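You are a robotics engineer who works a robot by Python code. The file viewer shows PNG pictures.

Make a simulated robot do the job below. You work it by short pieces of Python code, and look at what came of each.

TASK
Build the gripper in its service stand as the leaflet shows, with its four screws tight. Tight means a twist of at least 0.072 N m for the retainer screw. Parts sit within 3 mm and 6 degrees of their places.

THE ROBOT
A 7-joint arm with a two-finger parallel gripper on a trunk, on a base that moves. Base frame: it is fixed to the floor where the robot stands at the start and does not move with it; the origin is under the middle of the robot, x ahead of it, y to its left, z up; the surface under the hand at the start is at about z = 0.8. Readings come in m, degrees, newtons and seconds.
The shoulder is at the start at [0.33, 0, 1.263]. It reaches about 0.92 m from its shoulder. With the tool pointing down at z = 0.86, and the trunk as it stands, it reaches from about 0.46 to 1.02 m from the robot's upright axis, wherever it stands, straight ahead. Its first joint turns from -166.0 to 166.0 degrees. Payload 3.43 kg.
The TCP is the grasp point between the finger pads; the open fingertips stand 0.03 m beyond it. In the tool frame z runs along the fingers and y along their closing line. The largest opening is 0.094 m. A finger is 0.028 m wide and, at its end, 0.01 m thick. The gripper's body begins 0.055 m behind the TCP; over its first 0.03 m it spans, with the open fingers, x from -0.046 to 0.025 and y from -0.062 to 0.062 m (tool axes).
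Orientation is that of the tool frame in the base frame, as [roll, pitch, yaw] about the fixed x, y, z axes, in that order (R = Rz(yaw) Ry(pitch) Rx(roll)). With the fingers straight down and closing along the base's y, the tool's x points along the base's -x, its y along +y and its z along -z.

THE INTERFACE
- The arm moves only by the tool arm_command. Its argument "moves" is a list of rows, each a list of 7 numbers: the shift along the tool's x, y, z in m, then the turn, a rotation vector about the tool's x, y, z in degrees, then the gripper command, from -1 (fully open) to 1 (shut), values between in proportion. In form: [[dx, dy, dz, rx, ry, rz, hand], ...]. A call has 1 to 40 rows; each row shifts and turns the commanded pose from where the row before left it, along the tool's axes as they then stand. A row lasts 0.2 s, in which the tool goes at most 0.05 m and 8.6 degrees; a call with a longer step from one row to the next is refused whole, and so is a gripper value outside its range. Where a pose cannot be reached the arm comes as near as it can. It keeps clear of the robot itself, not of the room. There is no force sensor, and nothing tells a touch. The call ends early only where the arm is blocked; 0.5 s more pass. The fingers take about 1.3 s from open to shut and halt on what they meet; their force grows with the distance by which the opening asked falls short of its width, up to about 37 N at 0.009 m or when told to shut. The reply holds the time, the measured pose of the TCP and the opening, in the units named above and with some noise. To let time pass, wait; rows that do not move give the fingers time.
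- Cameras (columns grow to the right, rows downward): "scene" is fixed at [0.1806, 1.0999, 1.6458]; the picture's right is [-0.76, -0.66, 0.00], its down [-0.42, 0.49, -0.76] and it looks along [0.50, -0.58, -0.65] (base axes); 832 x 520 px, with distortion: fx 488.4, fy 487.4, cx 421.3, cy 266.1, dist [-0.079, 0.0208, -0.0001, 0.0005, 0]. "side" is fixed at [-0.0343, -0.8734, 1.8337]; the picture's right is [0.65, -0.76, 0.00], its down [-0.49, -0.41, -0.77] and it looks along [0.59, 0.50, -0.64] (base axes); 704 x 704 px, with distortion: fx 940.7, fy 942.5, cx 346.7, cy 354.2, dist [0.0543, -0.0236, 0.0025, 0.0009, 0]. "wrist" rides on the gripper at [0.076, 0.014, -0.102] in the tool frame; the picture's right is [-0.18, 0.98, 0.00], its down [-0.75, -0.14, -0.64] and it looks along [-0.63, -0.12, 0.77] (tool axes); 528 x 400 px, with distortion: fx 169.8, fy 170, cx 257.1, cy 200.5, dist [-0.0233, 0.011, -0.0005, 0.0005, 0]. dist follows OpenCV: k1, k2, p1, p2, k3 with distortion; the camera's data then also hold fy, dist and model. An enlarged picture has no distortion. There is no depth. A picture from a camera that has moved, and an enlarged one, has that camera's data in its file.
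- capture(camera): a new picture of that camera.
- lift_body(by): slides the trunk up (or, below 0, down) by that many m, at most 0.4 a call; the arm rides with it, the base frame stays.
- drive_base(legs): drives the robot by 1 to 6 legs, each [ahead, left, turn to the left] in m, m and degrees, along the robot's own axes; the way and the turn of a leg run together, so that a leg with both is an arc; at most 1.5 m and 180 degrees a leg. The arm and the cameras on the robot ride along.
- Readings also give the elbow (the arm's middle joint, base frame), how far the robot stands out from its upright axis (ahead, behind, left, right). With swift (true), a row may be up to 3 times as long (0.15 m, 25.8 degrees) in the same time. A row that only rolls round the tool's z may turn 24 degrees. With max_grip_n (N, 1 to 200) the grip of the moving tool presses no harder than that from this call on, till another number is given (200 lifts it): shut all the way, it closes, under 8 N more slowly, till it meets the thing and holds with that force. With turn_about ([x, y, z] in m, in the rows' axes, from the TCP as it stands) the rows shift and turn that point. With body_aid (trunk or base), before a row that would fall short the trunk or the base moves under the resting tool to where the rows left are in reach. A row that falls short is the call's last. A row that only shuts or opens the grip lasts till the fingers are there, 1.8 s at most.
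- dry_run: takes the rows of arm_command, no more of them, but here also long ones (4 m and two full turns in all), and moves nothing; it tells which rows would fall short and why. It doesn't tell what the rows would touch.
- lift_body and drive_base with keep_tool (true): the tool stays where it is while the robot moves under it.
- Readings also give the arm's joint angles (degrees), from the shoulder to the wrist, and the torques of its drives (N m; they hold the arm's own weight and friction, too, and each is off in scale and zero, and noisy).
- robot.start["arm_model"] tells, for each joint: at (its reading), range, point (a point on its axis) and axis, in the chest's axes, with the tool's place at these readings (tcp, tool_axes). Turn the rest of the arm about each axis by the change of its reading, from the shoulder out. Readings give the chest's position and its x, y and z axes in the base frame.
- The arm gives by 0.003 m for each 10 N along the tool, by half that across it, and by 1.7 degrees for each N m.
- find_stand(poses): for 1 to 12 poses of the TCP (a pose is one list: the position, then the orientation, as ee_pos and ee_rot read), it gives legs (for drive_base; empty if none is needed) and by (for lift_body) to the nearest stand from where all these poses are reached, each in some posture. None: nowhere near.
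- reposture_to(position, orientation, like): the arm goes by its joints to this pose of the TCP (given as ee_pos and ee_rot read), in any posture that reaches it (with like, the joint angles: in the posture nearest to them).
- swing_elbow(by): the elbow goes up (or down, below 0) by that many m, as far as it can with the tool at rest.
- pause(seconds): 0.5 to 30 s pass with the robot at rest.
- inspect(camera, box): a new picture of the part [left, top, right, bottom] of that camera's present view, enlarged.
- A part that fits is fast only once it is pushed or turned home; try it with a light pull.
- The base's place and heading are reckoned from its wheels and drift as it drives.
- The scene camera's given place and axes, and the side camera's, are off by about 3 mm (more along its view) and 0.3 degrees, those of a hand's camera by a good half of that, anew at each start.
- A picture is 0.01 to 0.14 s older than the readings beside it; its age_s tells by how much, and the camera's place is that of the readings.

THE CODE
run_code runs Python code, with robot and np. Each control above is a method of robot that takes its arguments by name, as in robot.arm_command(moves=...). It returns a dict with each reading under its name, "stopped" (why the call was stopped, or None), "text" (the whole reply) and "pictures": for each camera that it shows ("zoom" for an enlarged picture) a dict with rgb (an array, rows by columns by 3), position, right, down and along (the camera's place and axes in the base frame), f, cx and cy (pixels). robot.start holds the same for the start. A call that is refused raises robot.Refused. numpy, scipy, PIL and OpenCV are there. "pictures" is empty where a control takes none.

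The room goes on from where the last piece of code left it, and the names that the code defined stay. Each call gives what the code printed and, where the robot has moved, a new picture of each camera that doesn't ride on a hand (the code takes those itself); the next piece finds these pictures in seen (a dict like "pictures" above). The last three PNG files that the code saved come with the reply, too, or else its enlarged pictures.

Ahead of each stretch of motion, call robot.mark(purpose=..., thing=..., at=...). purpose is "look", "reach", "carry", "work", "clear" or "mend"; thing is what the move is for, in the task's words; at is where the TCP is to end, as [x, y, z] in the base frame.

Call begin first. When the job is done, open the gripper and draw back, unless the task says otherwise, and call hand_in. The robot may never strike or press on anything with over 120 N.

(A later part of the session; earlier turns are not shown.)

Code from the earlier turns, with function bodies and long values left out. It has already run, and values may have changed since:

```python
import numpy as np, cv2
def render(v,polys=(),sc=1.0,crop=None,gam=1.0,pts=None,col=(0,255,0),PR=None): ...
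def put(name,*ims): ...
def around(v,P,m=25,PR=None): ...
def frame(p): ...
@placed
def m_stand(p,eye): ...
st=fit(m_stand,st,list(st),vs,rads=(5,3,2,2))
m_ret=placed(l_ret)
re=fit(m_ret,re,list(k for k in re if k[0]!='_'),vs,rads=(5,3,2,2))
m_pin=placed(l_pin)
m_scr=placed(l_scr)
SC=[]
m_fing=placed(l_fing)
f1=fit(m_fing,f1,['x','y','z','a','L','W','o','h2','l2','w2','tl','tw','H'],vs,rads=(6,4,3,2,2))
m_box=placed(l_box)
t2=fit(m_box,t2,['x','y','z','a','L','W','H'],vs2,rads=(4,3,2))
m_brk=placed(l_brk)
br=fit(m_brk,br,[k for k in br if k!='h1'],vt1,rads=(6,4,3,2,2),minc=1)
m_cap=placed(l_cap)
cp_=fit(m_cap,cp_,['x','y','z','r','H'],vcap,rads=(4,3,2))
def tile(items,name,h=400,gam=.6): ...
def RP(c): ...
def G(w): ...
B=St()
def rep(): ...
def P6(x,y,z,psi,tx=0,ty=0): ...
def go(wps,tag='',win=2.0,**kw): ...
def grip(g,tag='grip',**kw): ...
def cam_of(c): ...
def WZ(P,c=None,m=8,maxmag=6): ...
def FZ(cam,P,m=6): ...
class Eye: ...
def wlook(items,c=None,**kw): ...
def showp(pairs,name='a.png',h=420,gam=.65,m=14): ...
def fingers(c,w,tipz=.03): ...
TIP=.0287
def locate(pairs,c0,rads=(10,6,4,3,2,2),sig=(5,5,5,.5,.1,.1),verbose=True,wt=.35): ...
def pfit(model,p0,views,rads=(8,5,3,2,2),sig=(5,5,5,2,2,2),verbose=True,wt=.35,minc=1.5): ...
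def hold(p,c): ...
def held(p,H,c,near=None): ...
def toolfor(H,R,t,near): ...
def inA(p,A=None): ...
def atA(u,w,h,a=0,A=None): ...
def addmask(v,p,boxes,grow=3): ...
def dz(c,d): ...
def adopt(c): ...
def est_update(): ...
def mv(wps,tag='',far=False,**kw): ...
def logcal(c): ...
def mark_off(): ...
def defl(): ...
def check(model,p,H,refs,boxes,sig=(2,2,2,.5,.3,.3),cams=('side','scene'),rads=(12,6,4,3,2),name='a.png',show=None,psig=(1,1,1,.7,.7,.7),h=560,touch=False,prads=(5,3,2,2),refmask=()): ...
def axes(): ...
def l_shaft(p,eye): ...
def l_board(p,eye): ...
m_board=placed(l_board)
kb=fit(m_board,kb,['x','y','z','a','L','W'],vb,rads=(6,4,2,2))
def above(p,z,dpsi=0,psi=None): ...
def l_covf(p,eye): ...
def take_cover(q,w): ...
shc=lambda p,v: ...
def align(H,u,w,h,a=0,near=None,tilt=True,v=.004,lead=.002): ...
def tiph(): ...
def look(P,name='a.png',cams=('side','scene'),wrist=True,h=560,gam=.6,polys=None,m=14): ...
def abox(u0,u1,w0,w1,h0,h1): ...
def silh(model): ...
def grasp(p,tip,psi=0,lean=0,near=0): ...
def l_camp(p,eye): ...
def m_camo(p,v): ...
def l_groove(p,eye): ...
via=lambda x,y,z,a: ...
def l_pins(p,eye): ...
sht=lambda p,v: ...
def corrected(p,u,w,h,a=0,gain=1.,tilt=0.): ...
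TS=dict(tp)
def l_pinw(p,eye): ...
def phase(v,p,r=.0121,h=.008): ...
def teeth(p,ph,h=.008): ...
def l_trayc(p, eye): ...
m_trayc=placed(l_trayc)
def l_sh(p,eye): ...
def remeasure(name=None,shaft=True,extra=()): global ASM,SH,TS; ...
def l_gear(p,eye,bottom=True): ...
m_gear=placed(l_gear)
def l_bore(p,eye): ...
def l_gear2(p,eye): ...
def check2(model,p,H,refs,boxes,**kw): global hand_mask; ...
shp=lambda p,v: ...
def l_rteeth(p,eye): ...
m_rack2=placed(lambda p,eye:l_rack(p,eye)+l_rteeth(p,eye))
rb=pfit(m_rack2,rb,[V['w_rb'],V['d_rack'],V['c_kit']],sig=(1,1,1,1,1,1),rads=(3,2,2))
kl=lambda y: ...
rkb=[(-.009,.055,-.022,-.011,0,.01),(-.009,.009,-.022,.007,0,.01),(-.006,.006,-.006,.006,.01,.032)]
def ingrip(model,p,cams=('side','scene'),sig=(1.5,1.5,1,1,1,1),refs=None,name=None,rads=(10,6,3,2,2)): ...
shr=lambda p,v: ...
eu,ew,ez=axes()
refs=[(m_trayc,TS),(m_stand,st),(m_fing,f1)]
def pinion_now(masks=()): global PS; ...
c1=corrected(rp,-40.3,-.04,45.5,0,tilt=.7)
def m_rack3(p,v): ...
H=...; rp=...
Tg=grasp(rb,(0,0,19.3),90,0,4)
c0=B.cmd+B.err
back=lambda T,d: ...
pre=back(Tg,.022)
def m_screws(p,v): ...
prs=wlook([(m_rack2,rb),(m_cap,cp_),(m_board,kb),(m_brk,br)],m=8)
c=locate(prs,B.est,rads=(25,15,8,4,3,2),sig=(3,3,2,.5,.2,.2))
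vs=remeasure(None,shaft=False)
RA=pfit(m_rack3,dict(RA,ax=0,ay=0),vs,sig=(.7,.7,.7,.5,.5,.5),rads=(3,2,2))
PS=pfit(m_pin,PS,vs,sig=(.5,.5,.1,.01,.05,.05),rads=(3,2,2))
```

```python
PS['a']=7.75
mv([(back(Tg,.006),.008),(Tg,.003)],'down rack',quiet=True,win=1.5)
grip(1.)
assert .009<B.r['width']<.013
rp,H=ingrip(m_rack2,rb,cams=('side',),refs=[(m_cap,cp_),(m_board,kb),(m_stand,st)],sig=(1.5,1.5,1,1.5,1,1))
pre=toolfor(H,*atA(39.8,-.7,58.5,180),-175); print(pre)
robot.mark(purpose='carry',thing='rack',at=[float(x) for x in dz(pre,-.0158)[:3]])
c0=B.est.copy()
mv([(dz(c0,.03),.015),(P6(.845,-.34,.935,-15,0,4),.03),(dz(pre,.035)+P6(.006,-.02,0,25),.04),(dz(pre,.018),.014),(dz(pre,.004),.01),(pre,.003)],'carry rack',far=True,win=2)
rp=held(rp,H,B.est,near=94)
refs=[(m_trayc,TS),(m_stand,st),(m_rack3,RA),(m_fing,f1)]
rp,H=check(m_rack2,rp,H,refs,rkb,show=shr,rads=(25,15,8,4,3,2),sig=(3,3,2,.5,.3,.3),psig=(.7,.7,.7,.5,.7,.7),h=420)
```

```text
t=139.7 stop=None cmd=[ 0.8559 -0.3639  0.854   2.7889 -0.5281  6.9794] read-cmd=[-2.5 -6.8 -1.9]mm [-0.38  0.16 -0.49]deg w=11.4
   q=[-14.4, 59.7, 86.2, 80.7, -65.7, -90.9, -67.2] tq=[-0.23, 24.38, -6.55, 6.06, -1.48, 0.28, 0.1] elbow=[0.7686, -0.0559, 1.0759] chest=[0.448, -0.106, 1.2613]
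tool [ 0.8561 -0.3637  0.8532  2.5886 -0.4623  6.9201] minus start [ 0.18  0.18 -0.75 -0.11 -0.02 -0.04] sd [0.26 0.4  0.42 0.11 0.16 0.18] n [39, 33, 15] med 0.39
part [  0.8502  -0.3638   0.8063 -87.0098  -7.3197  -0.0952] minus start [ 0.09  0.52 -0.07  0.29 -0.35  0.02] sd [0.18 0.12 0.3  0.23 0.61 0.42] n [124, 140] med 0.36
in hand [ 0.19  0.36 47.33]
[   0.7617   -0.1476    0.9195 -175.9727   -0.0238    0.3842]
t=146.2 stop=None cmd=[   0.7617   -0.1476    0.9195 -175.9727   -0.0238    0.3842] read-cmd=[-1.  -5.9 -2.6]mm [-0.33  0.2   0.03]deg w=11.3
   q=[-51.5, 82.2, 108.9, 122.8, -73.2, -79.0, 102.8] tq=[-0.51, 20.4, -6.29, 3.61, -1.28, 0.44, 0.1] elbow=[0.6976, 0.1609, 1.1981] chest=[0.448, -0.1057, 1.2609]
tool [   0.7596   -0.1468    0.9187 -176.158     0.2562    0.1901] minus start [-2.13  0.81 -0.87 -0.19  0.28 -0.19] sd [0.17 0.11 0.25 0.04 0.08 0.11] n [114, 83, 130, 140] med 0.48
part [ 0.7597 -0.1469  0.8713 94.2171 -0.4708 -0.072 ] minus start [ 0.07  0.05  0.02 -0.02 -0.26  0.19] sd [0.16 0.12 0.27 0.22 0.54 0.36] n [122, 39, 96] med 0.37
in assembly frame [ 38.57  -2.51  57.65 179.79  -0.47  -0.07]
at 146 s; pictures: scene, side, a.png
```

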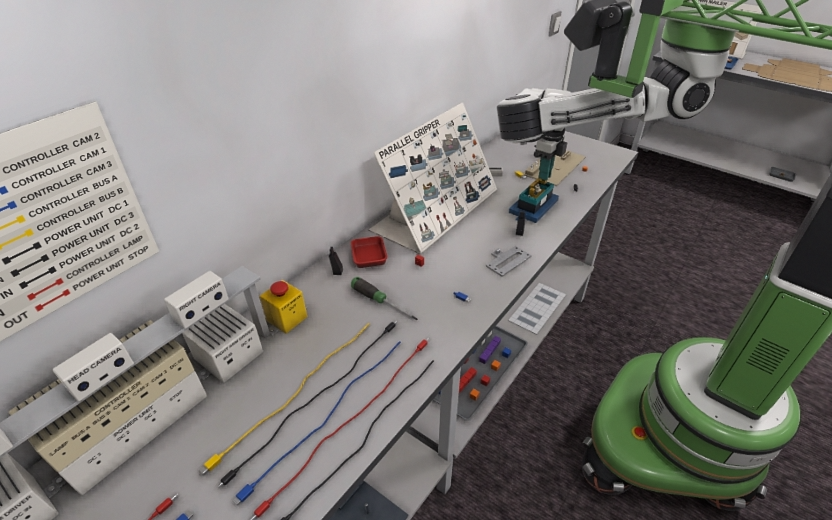

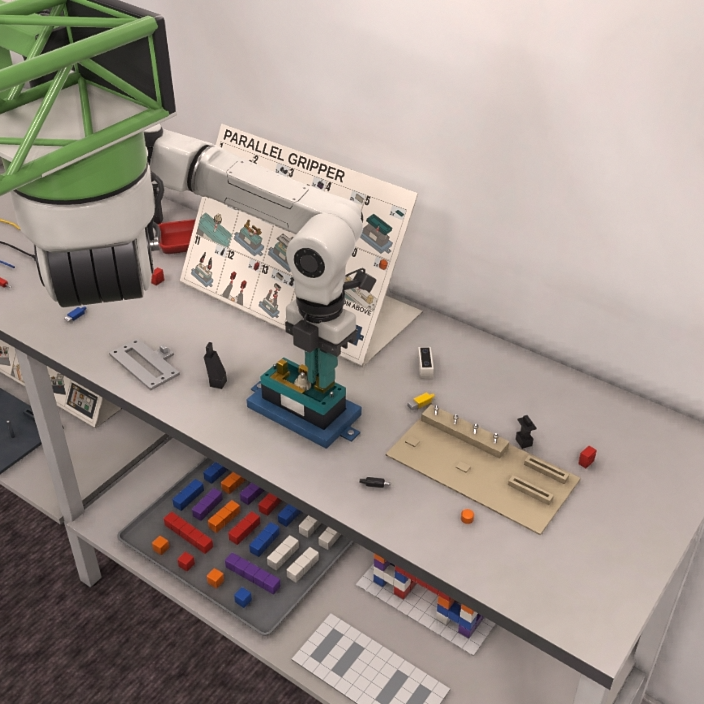

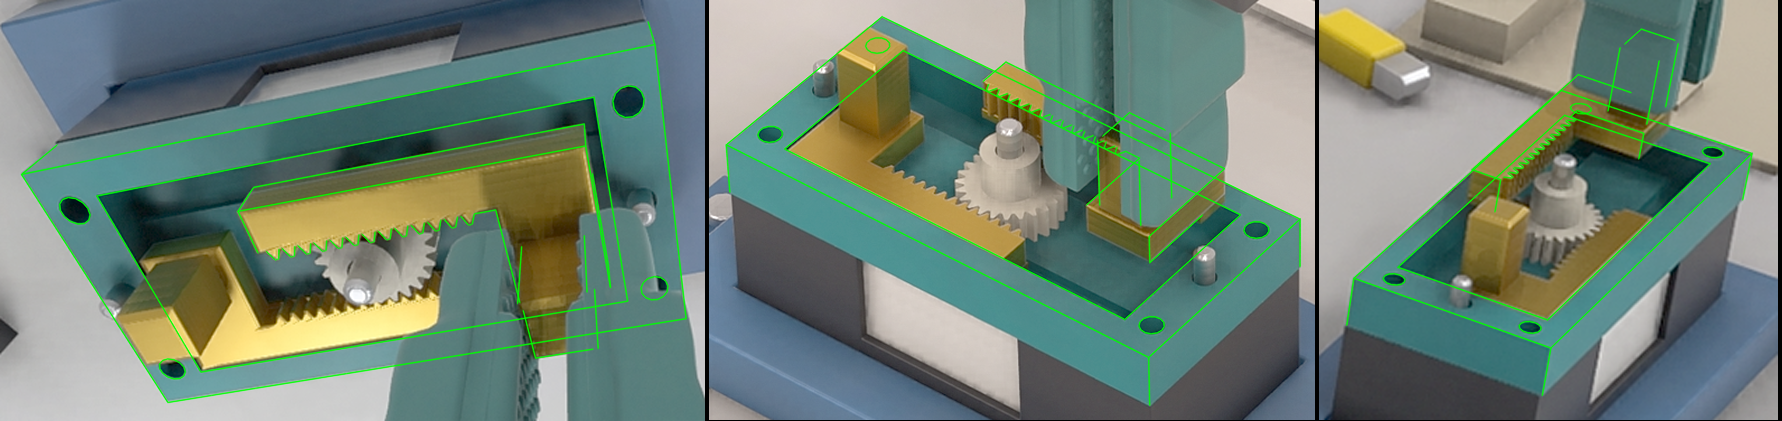

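```python
eu,ew,ez=axes()
c1=corrected(rp,39.85,-.9,54.3,180,gain=.85,tilt=.7)
go([(c1,.0016),(c1-2.6*ez,.001)],'enter rack',win=1); est_update()
rp,H=check(m_rack2,rp,H,refs,rkb,show=shr,psig=(.6,.6,.8,.5,1,1),h=420,touch=True,prads=(7,5,3,2,2),rads=(20,12,6,4,2))
```

```text
t=147.9 stop=None cmd=[   0.7613   -0.1478    0.9127 -175.7984   -0.1005    0.7099] read-cmd=[ 1.8 -7.1 -1. ]mm [-0.4   0.17 -0.3 ]deg w=11.3
   q=[-50.7, 82.3, 109.6, 122.1, -73.0, -78.2, 102.6] tq=[-0.48, 20.21, -6.15, 4.29, -1.23, 0.35, -0.01] elbow=[0.6998, 0.1584, 1.1977] chest=[0.448, -0.1055, 1.2585]
readings: deflection [ 1.7 -0.3  0.9 -0.1  0.1 -0.4]
tool [   0.7613   -0.149     0.9135 -176.1242    0.2876    0.0767] minus start [ 0.02 -1.22 -0.18 -0.06  0.05 -0.07] sd [0.17 0.11 0.23 0.04 0.08 0.11] n [98, 78, 121, 140] med 0.42
pressed back by [ 0.02 -1.22  0.76]
part [ 0.7615 -0.149   0.8661 94.2236 -0.9248  0.0063] minus start [ 0.01 -0.01 -0.02 -0.03 -0.34  0.1 ] sd [0.18 0.12 0.3  0.22 0.6  0.41] n [121, 39, 93] med 0.29
in assembly frame [ 40.82  -0.84  52.44 179.8   -0.92   0.01]
at 148 s; pictures: scene, side, a.png
```

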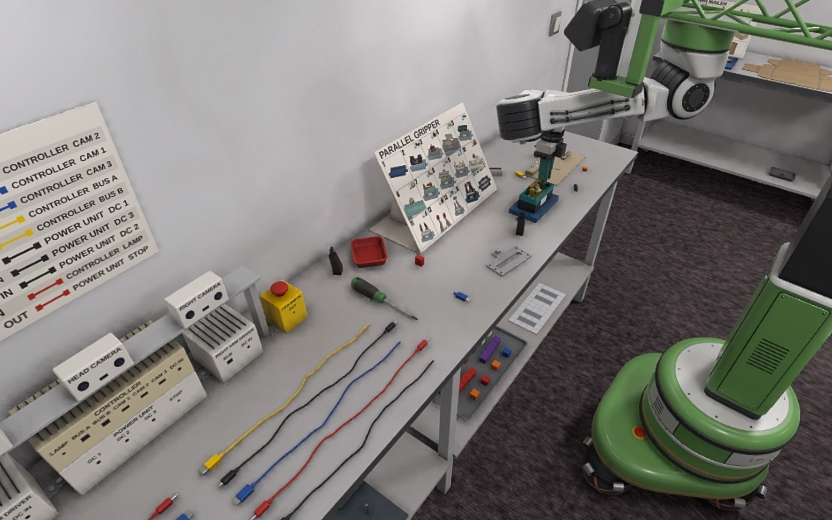

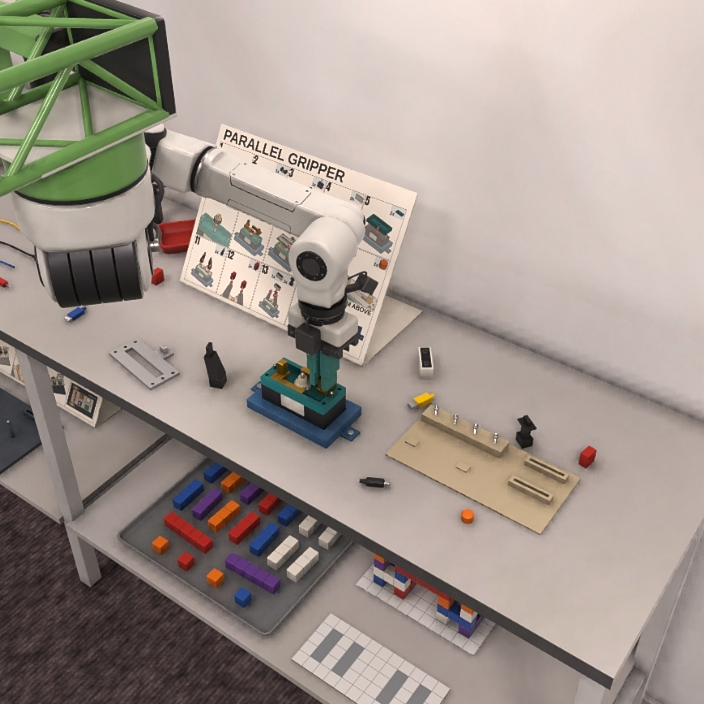

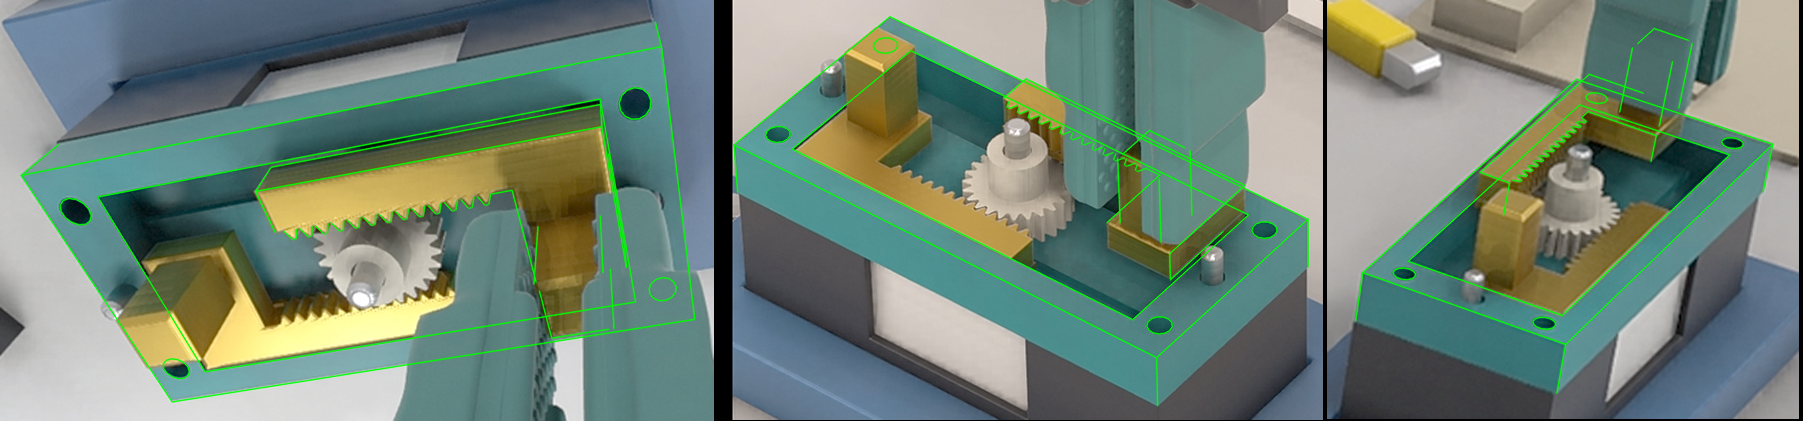

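```python
c0=B.cmd.copy(); c1=c0-.45*eu+1.25*ew-.3*ez+P6(0,0,0,.1)
go([(c1,.0006),(c1-1.6*ez,.0008)],'slide rack',win=.5); est_update()
rp,H=check(m_rack2,rp,H,refs,rkb,show=shr,psig=(.6,.6,.8,.5,1,1.5),h=420,touch=True,prads=(9,7,5,3,2,2),rads=(20,12,6,4,2))
vs=pinion_now([(rp,rkb)])
```

```text
t=149.3 stop=None cmd=[   0.7625   -0.1472    0.9108 -175.6984   -0.1005    0.7099] read-cmd=[ 2.  -7.3 -0. ]mm [-0.5   0.17 -0.3 ]deg w=11.3
   q=[-50.7, 82.1, 109.8, 121.7, -72.9, -78.0, 102.9] tq=[0.32, 19.98, -6.84, 3.14, -1.31, 0.26, 0.03] elbow=[0.7037, 0.1618, 1.1962] chest=[0.448, -0.1055, 1.2585]
readings: deflection [ 0.7 -1.1  1.3 -0.2  0.  -0.3]
tool [   0.762    -0.1489    0.9114 -176.2535    0.2668    0.0052] minus start [-0.46 -1.65 -0.73 -0.2   0.08 -0.17] sd [0.19 0.12 0.26 0.05 0.08 0.11] n [97, 82, 119, 140] med 0.54
pressed back by [-0.46 -1.65  0.6 ]
part [ 0.7626 -0.1492  0.8645 94.0087 -1.3213  0.1009] minus start [ 0.24 -0.21  0.38 -0.09 -0.33  0.07] sd [0.23 0.14 0.37 0.25 0.73 0.49] n [111, 36, 94] med 0.67
in assembly frame [ 41.02   0.18  50.76 179.59  -1.32   0.1 ]
pinion [-0.27 -0.08 44.97 93.33  0.    0.  ] [(np.float64(7.63), np.float64(75.7)), (np.float64(8.2), np.float64(42.5))]
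at 149 s; pictures: scene, side, a.png
```

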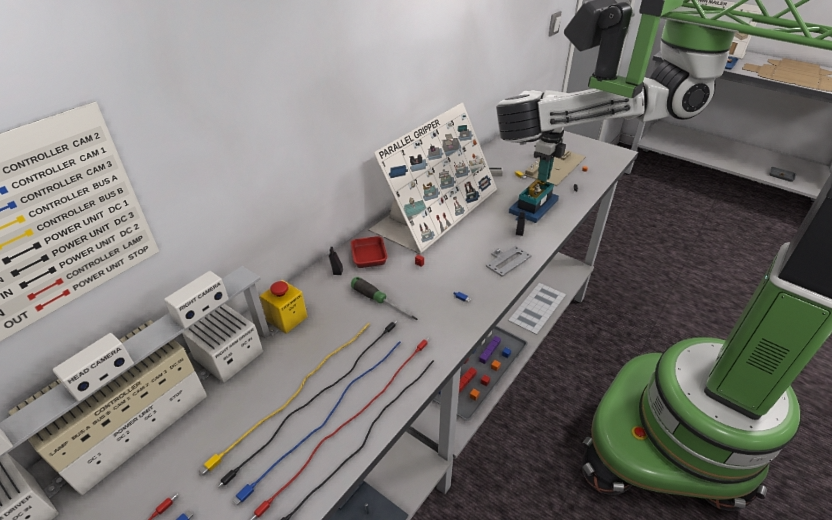

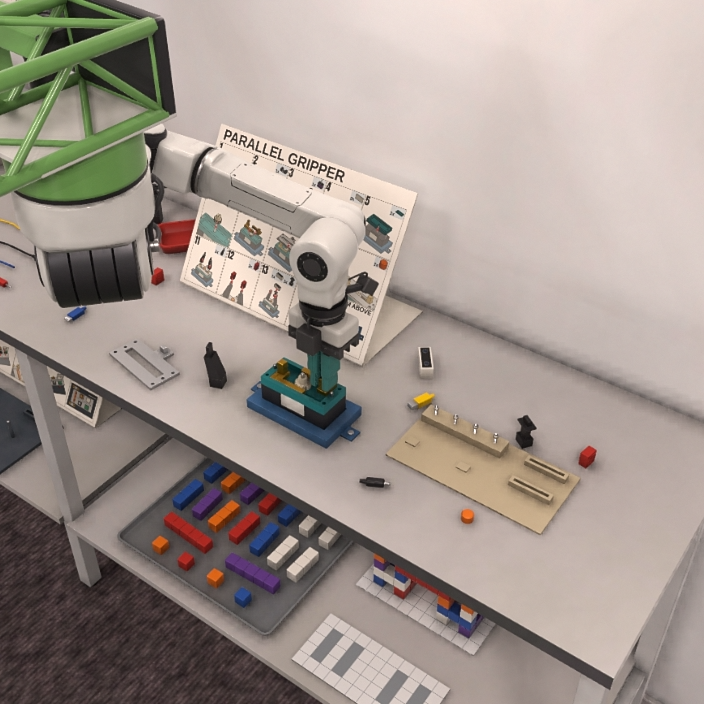

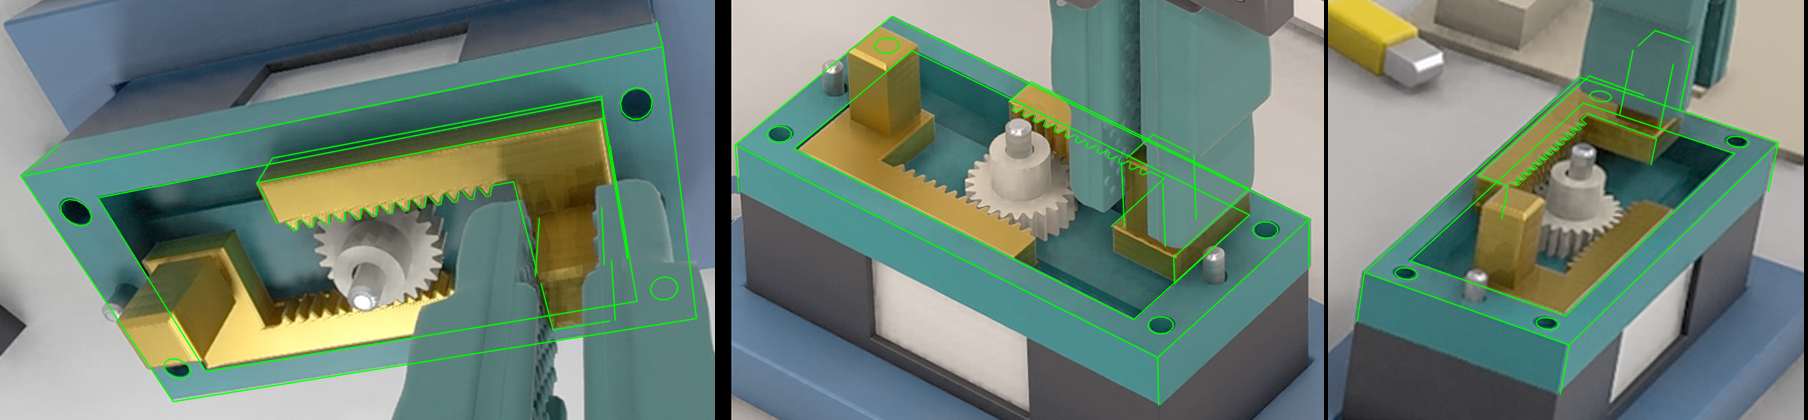

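```python
vs=remeasure(None,shaft=False,extra=[(rp,rkb)])
for v in vs: addmask(v,rp,rkb)
RA=pfit(m_rack3,RA,vs,sig=(.7,.7,.2,.5,.1,.1),rads=(3,2,2),verbose=False); print('rack A',inA(RA))
refs=[(m_trayc,TS),(m_stand,st),(m_rack3,RA),(m_fing,f1)]
rp,H=check(m_rack3,rp,hold(rp,B.est),refs,rkb,show=shr,psig=(.6,.6,.8,.5,.5,.5),name=None,touch=True,prads=(4,3,2,2),rads=(8,6,4,2))
vs=pinion_now([(rp,rkb)])
put('a.png',render(vs[0],m_gear(PS,vs[0])+m_rack3(rp,vs[0]),1.8,gam=.8),render(vs[0],[],1.8,gam=.8))
```

```text
part [  0.7598  -0.1083   0.8519 -85.645    0.0244   0.0197] minus start [ 0.54  0.    0.03 -0.07  0.    0.  ] sd [0.14 0.15 0.15 0.14 0.1  0.08] n [116, 120] med 0.18
tray [ 0.04  0.54 38.2  -0.07  0.02  0.02]
rack A [-40.31  -0.24  42.68   0.05  -0.03  -0.01]
readings: deflection [ 0.7 -1.1  1.3 -0.2  0.  -0.3]
tool [   0.7627   -0.1489    0.9115 -176.1118    0.2661    0.0971] minus start [ 0.24 -1.68 -0.69 -0.06  0.08 -0.08] sd [0.17 0.11 0.23 0.04 0.08 0.11] n [97, 82, 119, 140] med 0.42
pressed back by [ 0.24 -1.68  0.64]
part [ 0.7631 -0.149   0.8643 94.2593 -1.2915  0.1827] minus start [-0.07  0.14 -0.22  0.11 -0.06  0.09] sd [0.19 0.13 0.3  0.25 0.47 0.37] n [89, 28, 88] med 0.35
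in assembly frame [ 40.9    0.25  50.58 179.9   -1.29   0.18]
pinion [-0.3  -0.14 44.98 93.39  0.    0.  ] [(np.float64(7.81), np.float64(77.7)), (np.float64(8.08), np.float64(50.7))]
at 149 s; pictures: a.png
```

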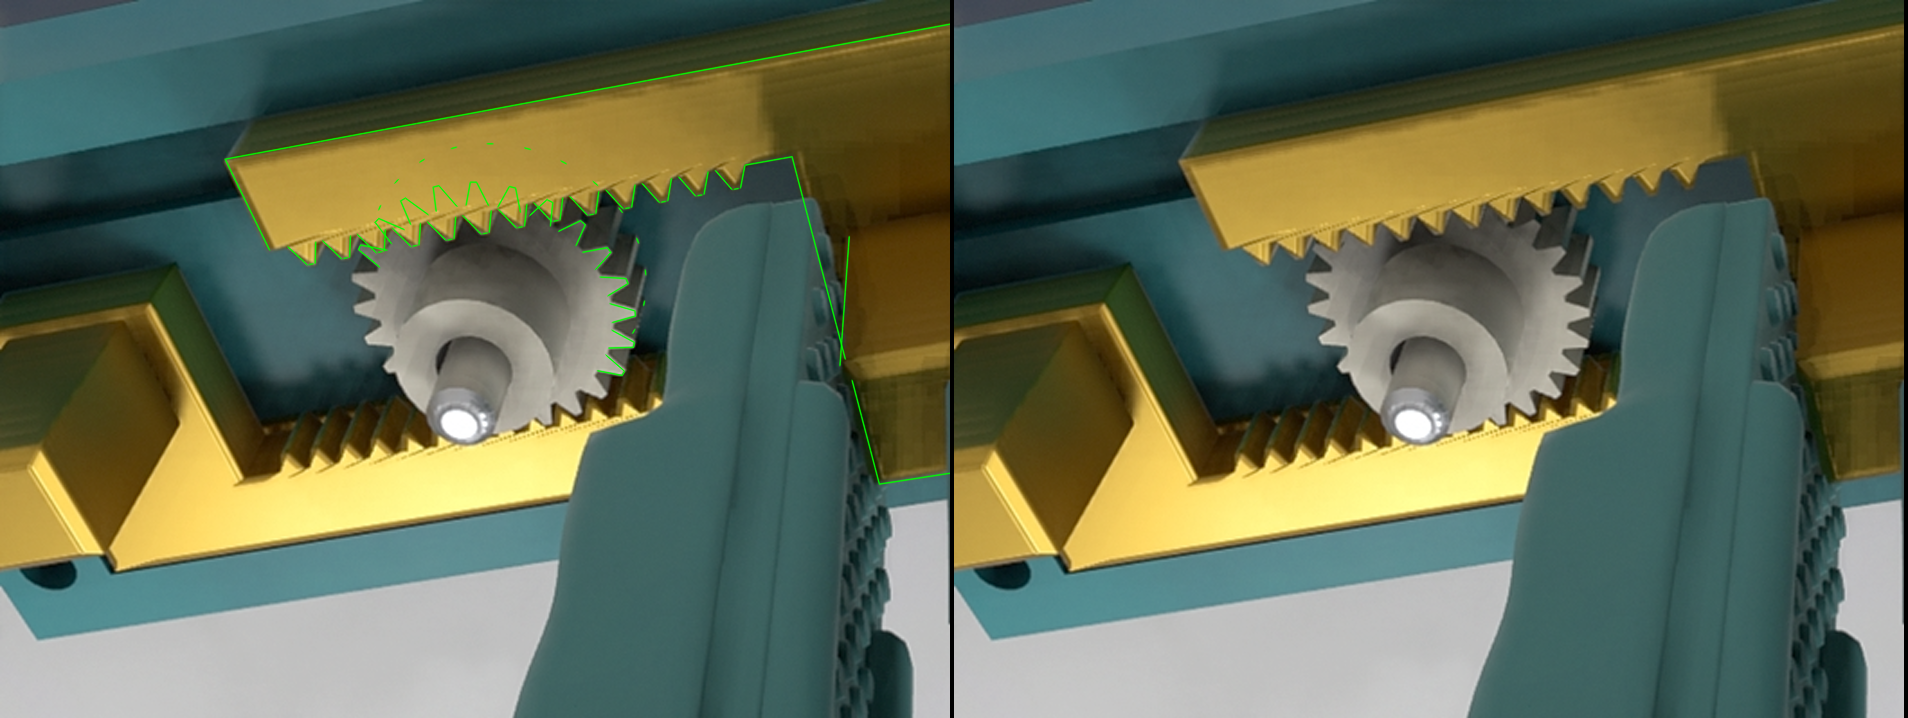

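```python
eu,ew,ez=axes(); c0=B.cmd.copy(); c1=c0-.75*eu-.15*ew
go([(c1,.0005),(c1-2.2*ez,.001)],'mesh rack',win=.5); est_update()
rp,H=check(m_rack3,rp,H,refs,rkb,show=lambda p,v:m_rack3(p,v)+m_trayc(TS,v),psig=(.6,.6,.8,.5,1,1.5),h=420,touch=True,prads=(7,5,3,2,2),rads=(20,12,6,4,2))
vs=pinion_now([(rp,rkb)])
```

```text
t=150.7 stop=None cmd=[   0.7623   -0.1465    0.9086 -175.6984   -0.1005    0.7099] read-cmd=[ 1.8 -6.6 -1.7]mm [-0.5   0.17 -0.3 ]deg w=11.3
   q=[-50.9, 81.9, 110.1, 121.7, -72.6, -77.8, 103.0] tq=[0.04, 20.27, -6.42, 3.56, -1.27, 0.45, 0.05] elbow=[0.7003, 0.1618, 1.1941] chest=[0.448, -0.1055, 1.2585]
readings: deflection [ 0.3  0.2  0.1 -0.2 -0.  -0.3]
tool [   0.7619   -0.1479    0.9086 -176.2544    0.2714    0.1084] minus start [-0.38 -1.39 -0.15 -0.13  0.1  -0.08] sd [0.18 0.12 0.26 0.05 0.08 0.12] n [94, 78, 116, 140] med 0.52
pressed back by [-0.38 -1.39 -0.05]
part [ 0.7624 -0.148   0.8614 94.1241 -1.5617  0.2036] minus start [ 0.12  0.03  0.02  0.01 -0.28  0.03] sd [0.25 0.14 0.4  0.27 0.82 0.52] n [88, 20, 84] med 0.44
in assembly frame [ 39.8   -0.38  47.71 179.77  -1.56   0.2 ]
pinion [-0.27 -0.38 45.   93.39  0.    0.  ] [(np.float64(7.6), np.float64(80.5)), (np.float64(8.32), np.float64(49.9))]
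at 151 s; pictures: scene, side, a.png
```

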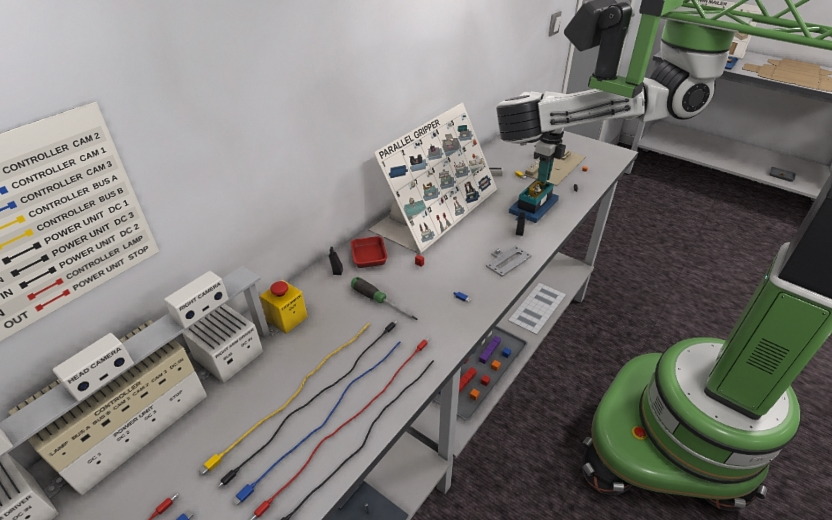

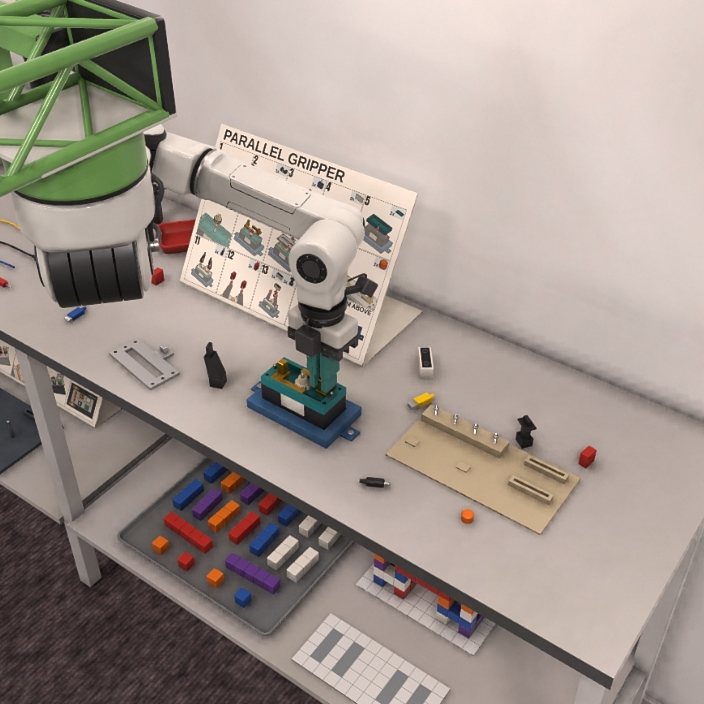

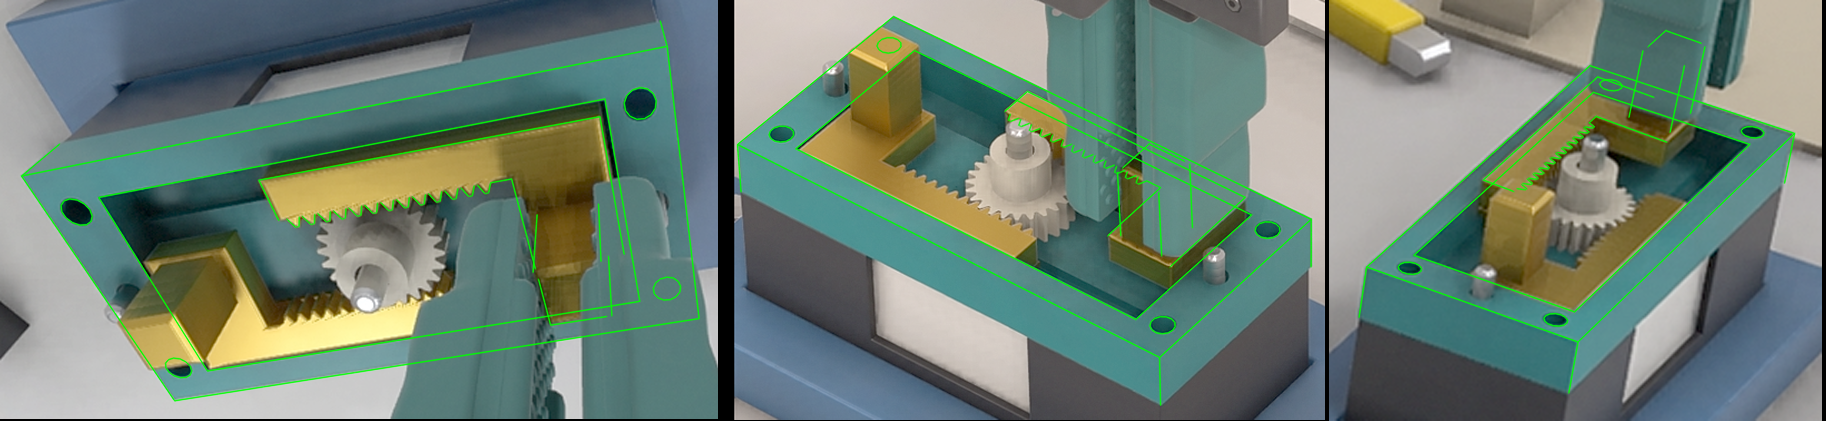

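```python
adopt(B.est.copy()); mark_off()
c1=corrected(rp,39.9,-.2,45.2,180,tilt=.6)
go([(c1,.0013),(c1-4.3*ez,.0015)],'seat rack',win=1); est_update()
rp,H=check(m_rack3,rp,H,refs,rkb,show=lambda p,v:m_rack3(p,v)+m_trayc(TS,v),psig=(.6,.6,.8,.5,1,1.5),h=420,touch=True,prads=(7,5,3,2,2),rads=(20,12,6,4,2))
```

```text
t=152.0 stop=None cmd=[   0.7629   -0.148     0.9018 -175.4719   -0.0488    1.6554] read-cmd=[ 3.7 -5.9  0.2]mm [-0.23  0.25 -0.34]deg w=11.3
   q=[-50.7, 81.3, 110.5, 120.5, -73.0, -77.7, 103.5] tq=[0.02, 19.35, -5.96, 3.97, -1.14, 0.44, -0.02] elbow=[0.7062, 0.1572, 1.192] chest=[0.4479, -0.1054, 1.2586]
readings: deflection [ 1.7 -1.   1.7  0.3 -0.  -0.1]
tool [   0.7629   -0.1482    0.9035 -175.7322    0.1507    0.9272] minus start [ 0.06 -0.18  0.06 -0.   -0.15 -0.05] sd [0.17 0.12 0.25 0.05 0.08 0.11] n [93, 84, 105, 140] med 0.46
pressed back by [ 0.06 -0.18  1.73]
part [ 0.7628 -0.1484  0.8564 94.6673 -0.831   0.1503] minus start [ 0.03 -0.05  0.06  0.02 -0.09 -0.11] sd [0.26 0.15 0.43 0.27 0.81 0.55] n [88, 20, 75] med 0.44
in assembly frame [  40.29   -0.03   42.69 -179.69   -0.83    0.15]
at 152 s; pictures: scene, side, a.png
```

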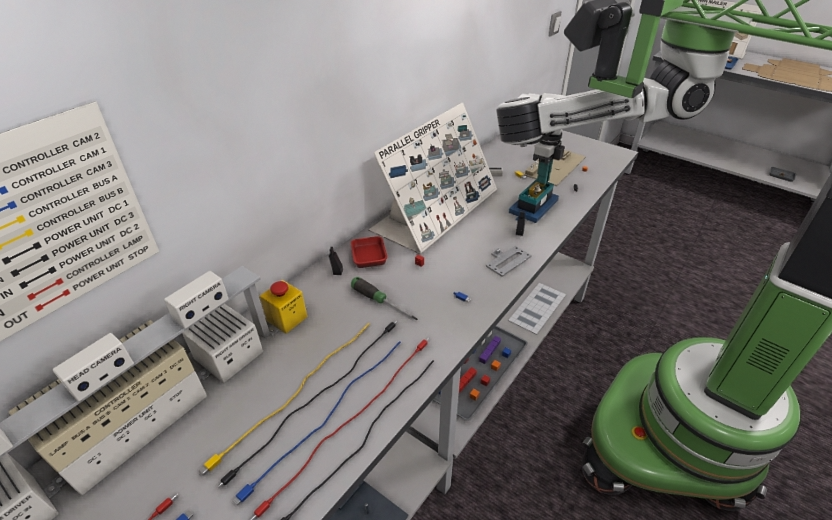

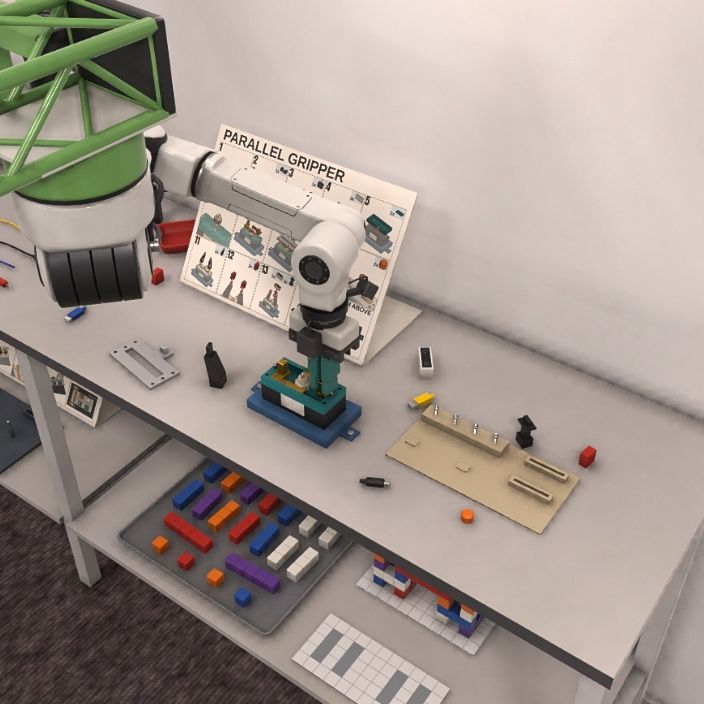

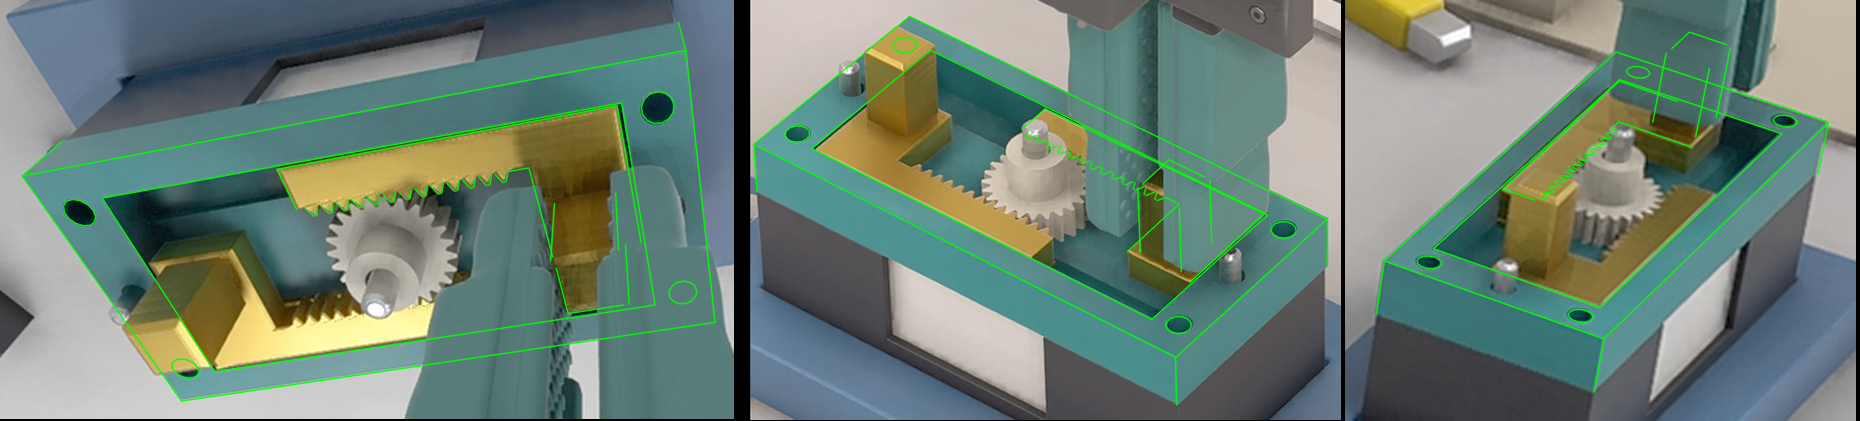

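```python
RB=dict(rp,ax=0,ay=0)
robot.mark(purpose='clear',thing='rack',at=[float(x) for x in dz(B.est,.04)[:3]])
grip(G(.022),quiet=True)
Tg=grasp(re,(0,11.4,.9),0,0,-96); print(Tg)
robot.mark(purpose='reach',thing='retainer',at=[float(x) for x in Tg[:3]])
c0=B.cmd+B.err; pre=dz(Tg,.016)
mv([(dz(c0,.028),.015),(P6(.755,-.11,.95,-165),.035),(P6(.69,.135,.945,-104),.04,-1),(dz(pre,.04),.03),(dz(pre,.004),.016),(pre,.003)],'to retainer',far=True,win=2.2)
prs=wlook([(m_ret,re),(m_fing,f1),(m_box,t2)],m=8)
c=locate(prs,B.est,rads=(25,15,8,4,3,2),sig=(3,3,2,.5,.2,.2)); logcal(c); adopt(c); mark_off(); showp(prs[:1],'b.png',h=400)
vs=remeasure(None,shaft=False)
RA=pfit(m_rack3,RA,vs,sig=(.7,.7,.3,.5,.2,.2),rads=(3,2,2),verbose=False); print(inA(RA))
RB=pfit(m_rack3,RB,vs,sig=(.7,.7,.3,.5,.2,.2),rads=(3,2,2),verbose=False); print(inA(RB))
PS=pfit(m_pin,PS,vs,sig=(.5,.5,.1,.01,.05,.05),rads=(3,2,2),verbose=False); print(inA(PS))
tile([(lambda p,v:m_gear(PS,v)+m_rack3(RA,v)+m_rack3(RB,v),None,v) for v in vs],'a.png',400)
```

```text
[  0.6809   0.1737   0.8331 -96.6203   0.       0.    ]
t=157.0 stop=None cmd=[  0.6809   0.1737   0.8491 -96.6203   0.       0.    ] read-cmd=[ 3.8 -4.4 -0.3]mm [-0.58 -0.1   0.01]deg w=92.3
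   q=[-105.7, 76.2, 112.2, 109.5, -69.0, -74.4, 88.7] tq=[-0.3, 21.17, -6.66, 4.36, -1.12, 0.42, 0.0] elbow=[0.38, 0.2474, 1.1553] chest=[0.4482, -0.1061, 1.257]
tool [  0.6819   0.1745   0.851  -96.9826  -0.0062  -0.0407] minus start [ 0.95  0.81  1.89 -0.36 -0.01 -0.04] sd [0.16 0.17 0.3  0.12 0.17 0.19] n [295, 0, 0] med 0.19
part [  0.76    -0.1083   0.8519 -85.5027   0.0287   0.0265] minus start [ 0.21 -0.    0.03  0.14  0.    0.01] sd [0.26 0.25 0.28 0.16 0.1  0.09] n [139, 2] med 0.16
tray [ 0.02  0.21 38.22  0.14  0.03  0.03]
[-40.35  -0.16  42.71  -0.07  -0.05  -0.01]
[  40.28   -0.34   42.67 -179.73    0.01    0.01]
[-0.27 -0.38 45.01 93.25  0.    0.  ]
at 157 s; pictures: scene, side, b.png, a.png
```

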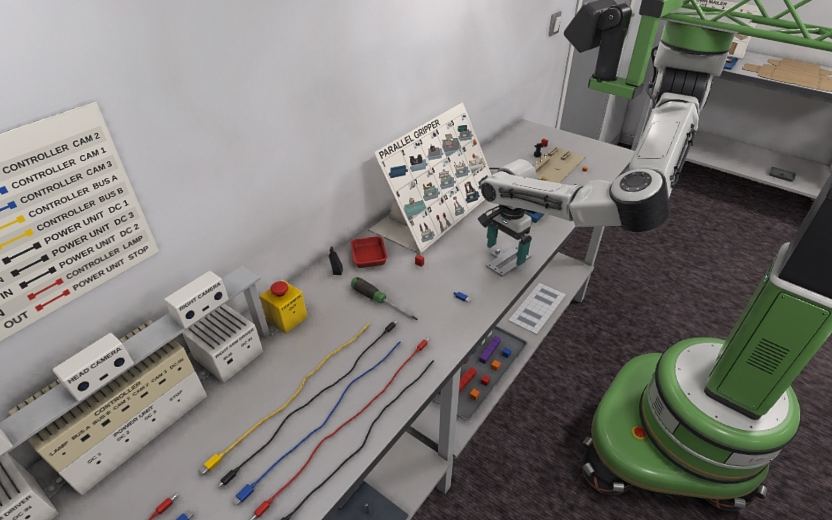

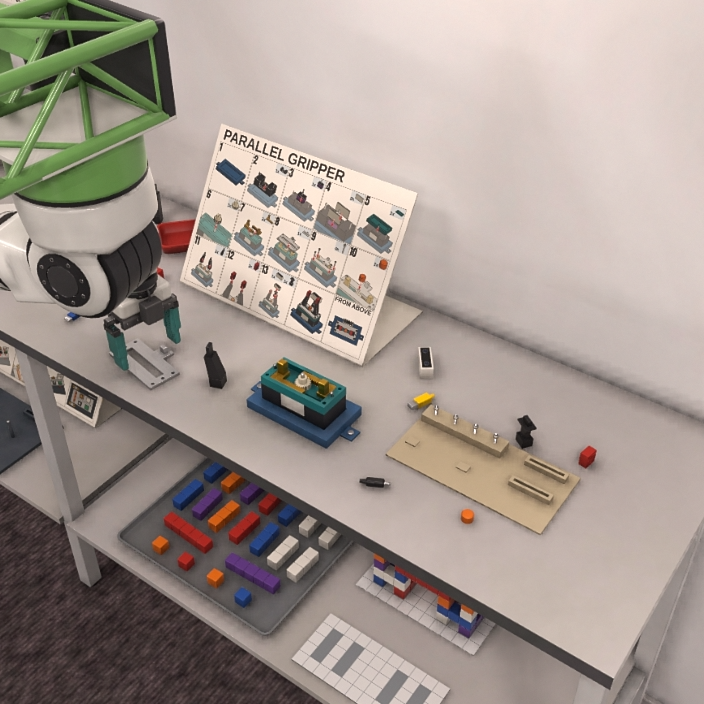

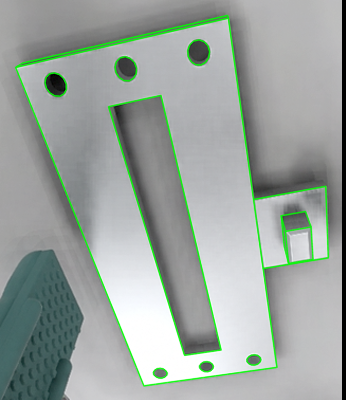

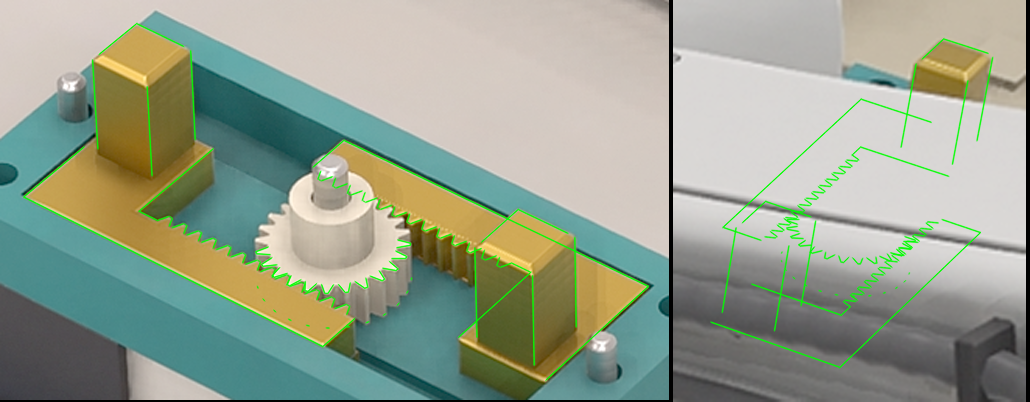

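```python
mv([(dz(Tg,.005),.007),(Tg,.0025)],'down retainer',quiet=True,win=1.5)
prs=wlook([(m_ret,re)],m=8)
c=locate(prs,B.est,rads=(12,8,4,3,2),sig=(2,2,2,.5,.2,.2)); logcal(c); adopt(c); mark_off(); rep()
print('fingertips over the bench, mm:',(c[2]-TIP-re['z'])*1000, 'off',((c-Tg)[:3]*1000).round(2))
Pf=fingers(c,.092,TIP)
vs=look(Pf,cams=('side','scene'),wrist=False,polys=lambda v:Pf,h=500,m=40)
```

```text
tool [  0.6818   0.1732   0.8326 -96.5473  -0.0047  -0.0244] minus start [ 0.84 -0.49 -0.48  0.07 -0.   -0.02] sd [0.12 0.14 0.3  0.14 0.18 0.19] n [246] med 0.25
t=158.5 stop=None cmd=[  0.6818   0.1732   0.8326 -96.2579   0.0062   0.0407] read-cmd=[ 3.5 -4.6 -1.7]mm [-0.44 -0.22 -0.12]deg w=92.3
   q=[-105.5, 74.6, 113.6, 107.9, -67.3, -73.3, 88.5] tq=[-0.57, 20.29, -6.2, 4.21, -1.18, 0.46, 0.09] elbow=[0.383, 0.2436, 1.1451] chest=[0.4481, -0.1061, 1.257]
fingertips over the bench, mm: 0.4226403860653205 off [ 0.84 -0.49 -0.48]
at 159 s; pictures: scene, side, a.png
```

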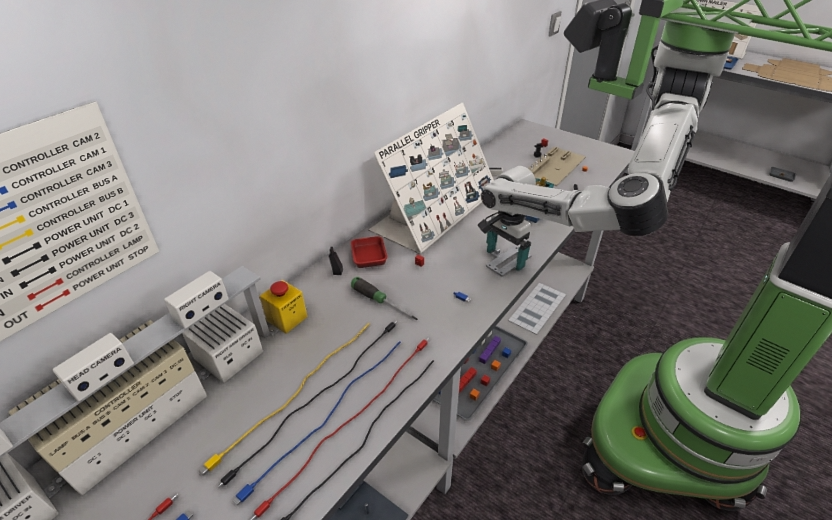

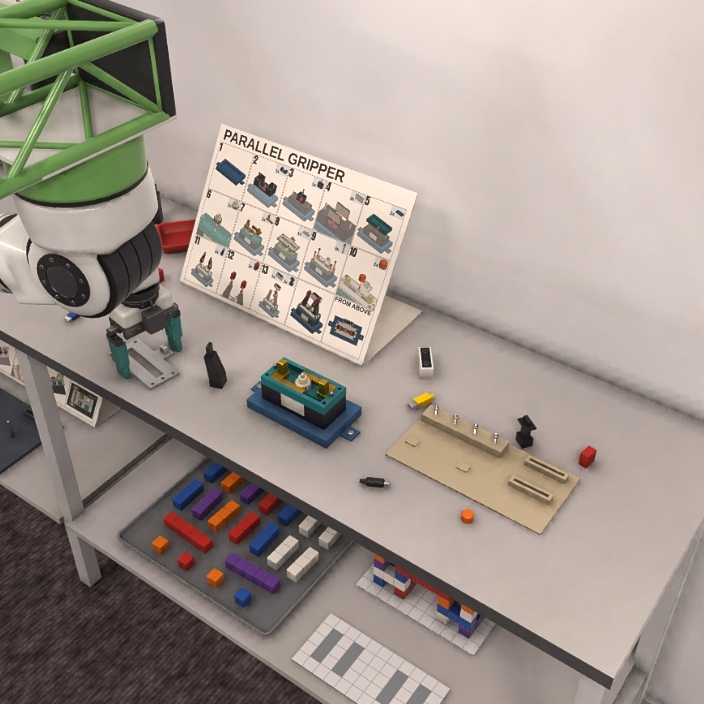

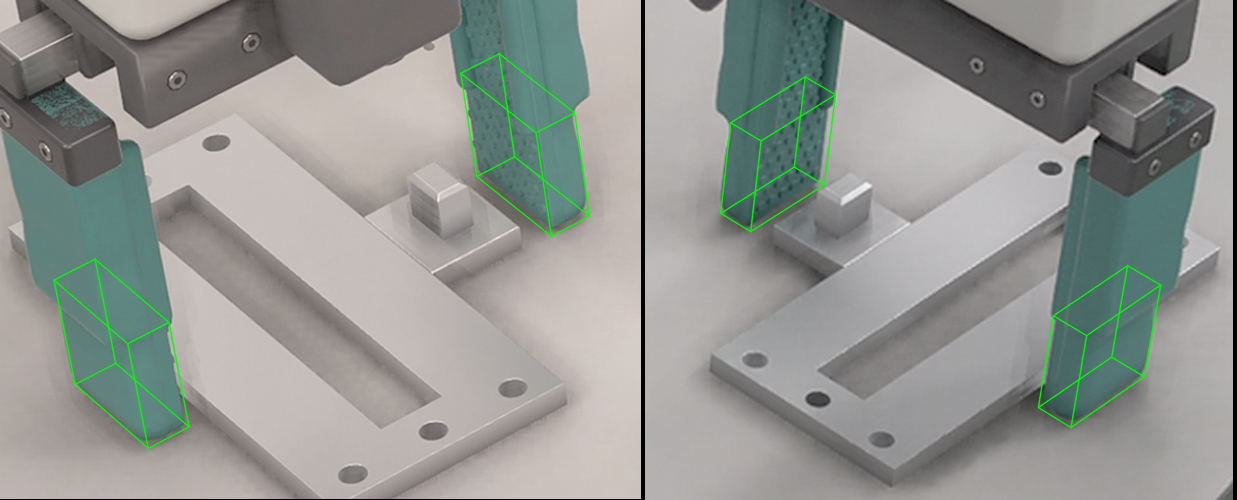

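```python
grip(1.)
assert .077<B.r['width']<.083
rtp,H=ingrip(m_ret,re,sig=(1.5,1.5,.7,1,.5,.5))
pre=toolfor(H,*atA(0,0,80),-85); print(pre)
robot.mark(purpose='carry',thing='retainer',at=[float(x) for x in dz(pre,-.027)[:3]])
c0=B.est.copy()
mv([(dz(c0,.02),.01),(dz(c0,.108)+P6(0,-.01,0,1),.028),(dz(pre,.028)+P6(-.004,.02,0,-1),.035),(dz(pre,.004),.012),(pre,.003)],'carry retainer',far=True,win=2)
rtb=[(-.062,.062,-.029,.029,0,.006),(-.013,.013,.029,.052,0,.006)]
rtp=held(rtp,H,B.est,near=-85)
refs=[(m_stand,st),(m_trayc,TS)]
shr=lambda p,v:m_ret(p,v)+m_trayc(TS,v)
rtp,H=check(m_ret,rtp,H,refs,rtb,show=shr,rads=(25,15,8,4,3,2),sig=(3,3,2,.5,.3,.3),psig=(1,1,1,.5,.7,1),h=480,prads=(8,5,3,2,2))
```

```text
t=159.7 stop=None cmd=[  0.6818   0.1732   0.8326 -96.2579   0.0062   0.0407] read-cmd=[ 3.2 -4.7 -2.2]mm [-0.44 -0.22 -0.12]deg w=80.1
   q=[-105.5, 74.5, 113.7, 107.9, -67.3, -73.2, 88.6] tq=[-0.36, 20.79, -6.67, 4.14, -1.44, 0.48, 0.1] elbow=[0.383, 0.2436, 1.1451] chest=[0.4481, -0.1061, 1.257]
part [  0.6703   0.1751   0.8035 -96.4405  -0.0452   0.0356] minus start [ 0.7   0.06  0.04  0.18 -0.05  0.04] sd [0.07 0.09 0.11 0.09 0.21 0.15] n [233, 198, 185] med 0.26
in hand [  0.55 -11.61  29.08]
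[  0.7715  -0.1079   0.9228 -85.6095  -0.0319  -0.0727]
t=163.7 stop=None cmd=[  0.7715  -0.1079   0.9228 -85.6095  -0.0319  -0.0727] read-cmd=[ 0.4 -6.4 -0.1]mm [-0.59 -0.05 -0.23]deg w=80.1
   q=[-62.7, 69.9, 100.4, 122.7, -67.3, -92.3, 25.8] tq=[-0.58, 19.01, -6.47, 5.17, -1.29, 0.39, 0.01] elbow=[0.6342, 0.1872, 1.1256] chest=[0.4469, -0.1063, 1.2604]
tool [  0.7709  -0.1086   0.923  -85.7839  -0.0921  -0.1037] minus start [-0.68 -0.67  0.18 -0.17 -0.06 -0.03] sd [0.5  0.37 1.46 0.33 0.24 0.28] n [28, 30] med 0.27
part [  0.7594  -0.1087   0.8944 -85.8209   0.0628   0.172 ] minus start [ 0.1   0.27  0.57 -0.14  0.04  0.23] sd [0.09 0.08 0.11 0.1  0.26 0.14] n [237, 171, 110] med 0.32
in assembly frame [ 0.36 -0.6  80.74 -0.32  0.06  0.17]
at 164 s; pictures: scene, side, a.png
```

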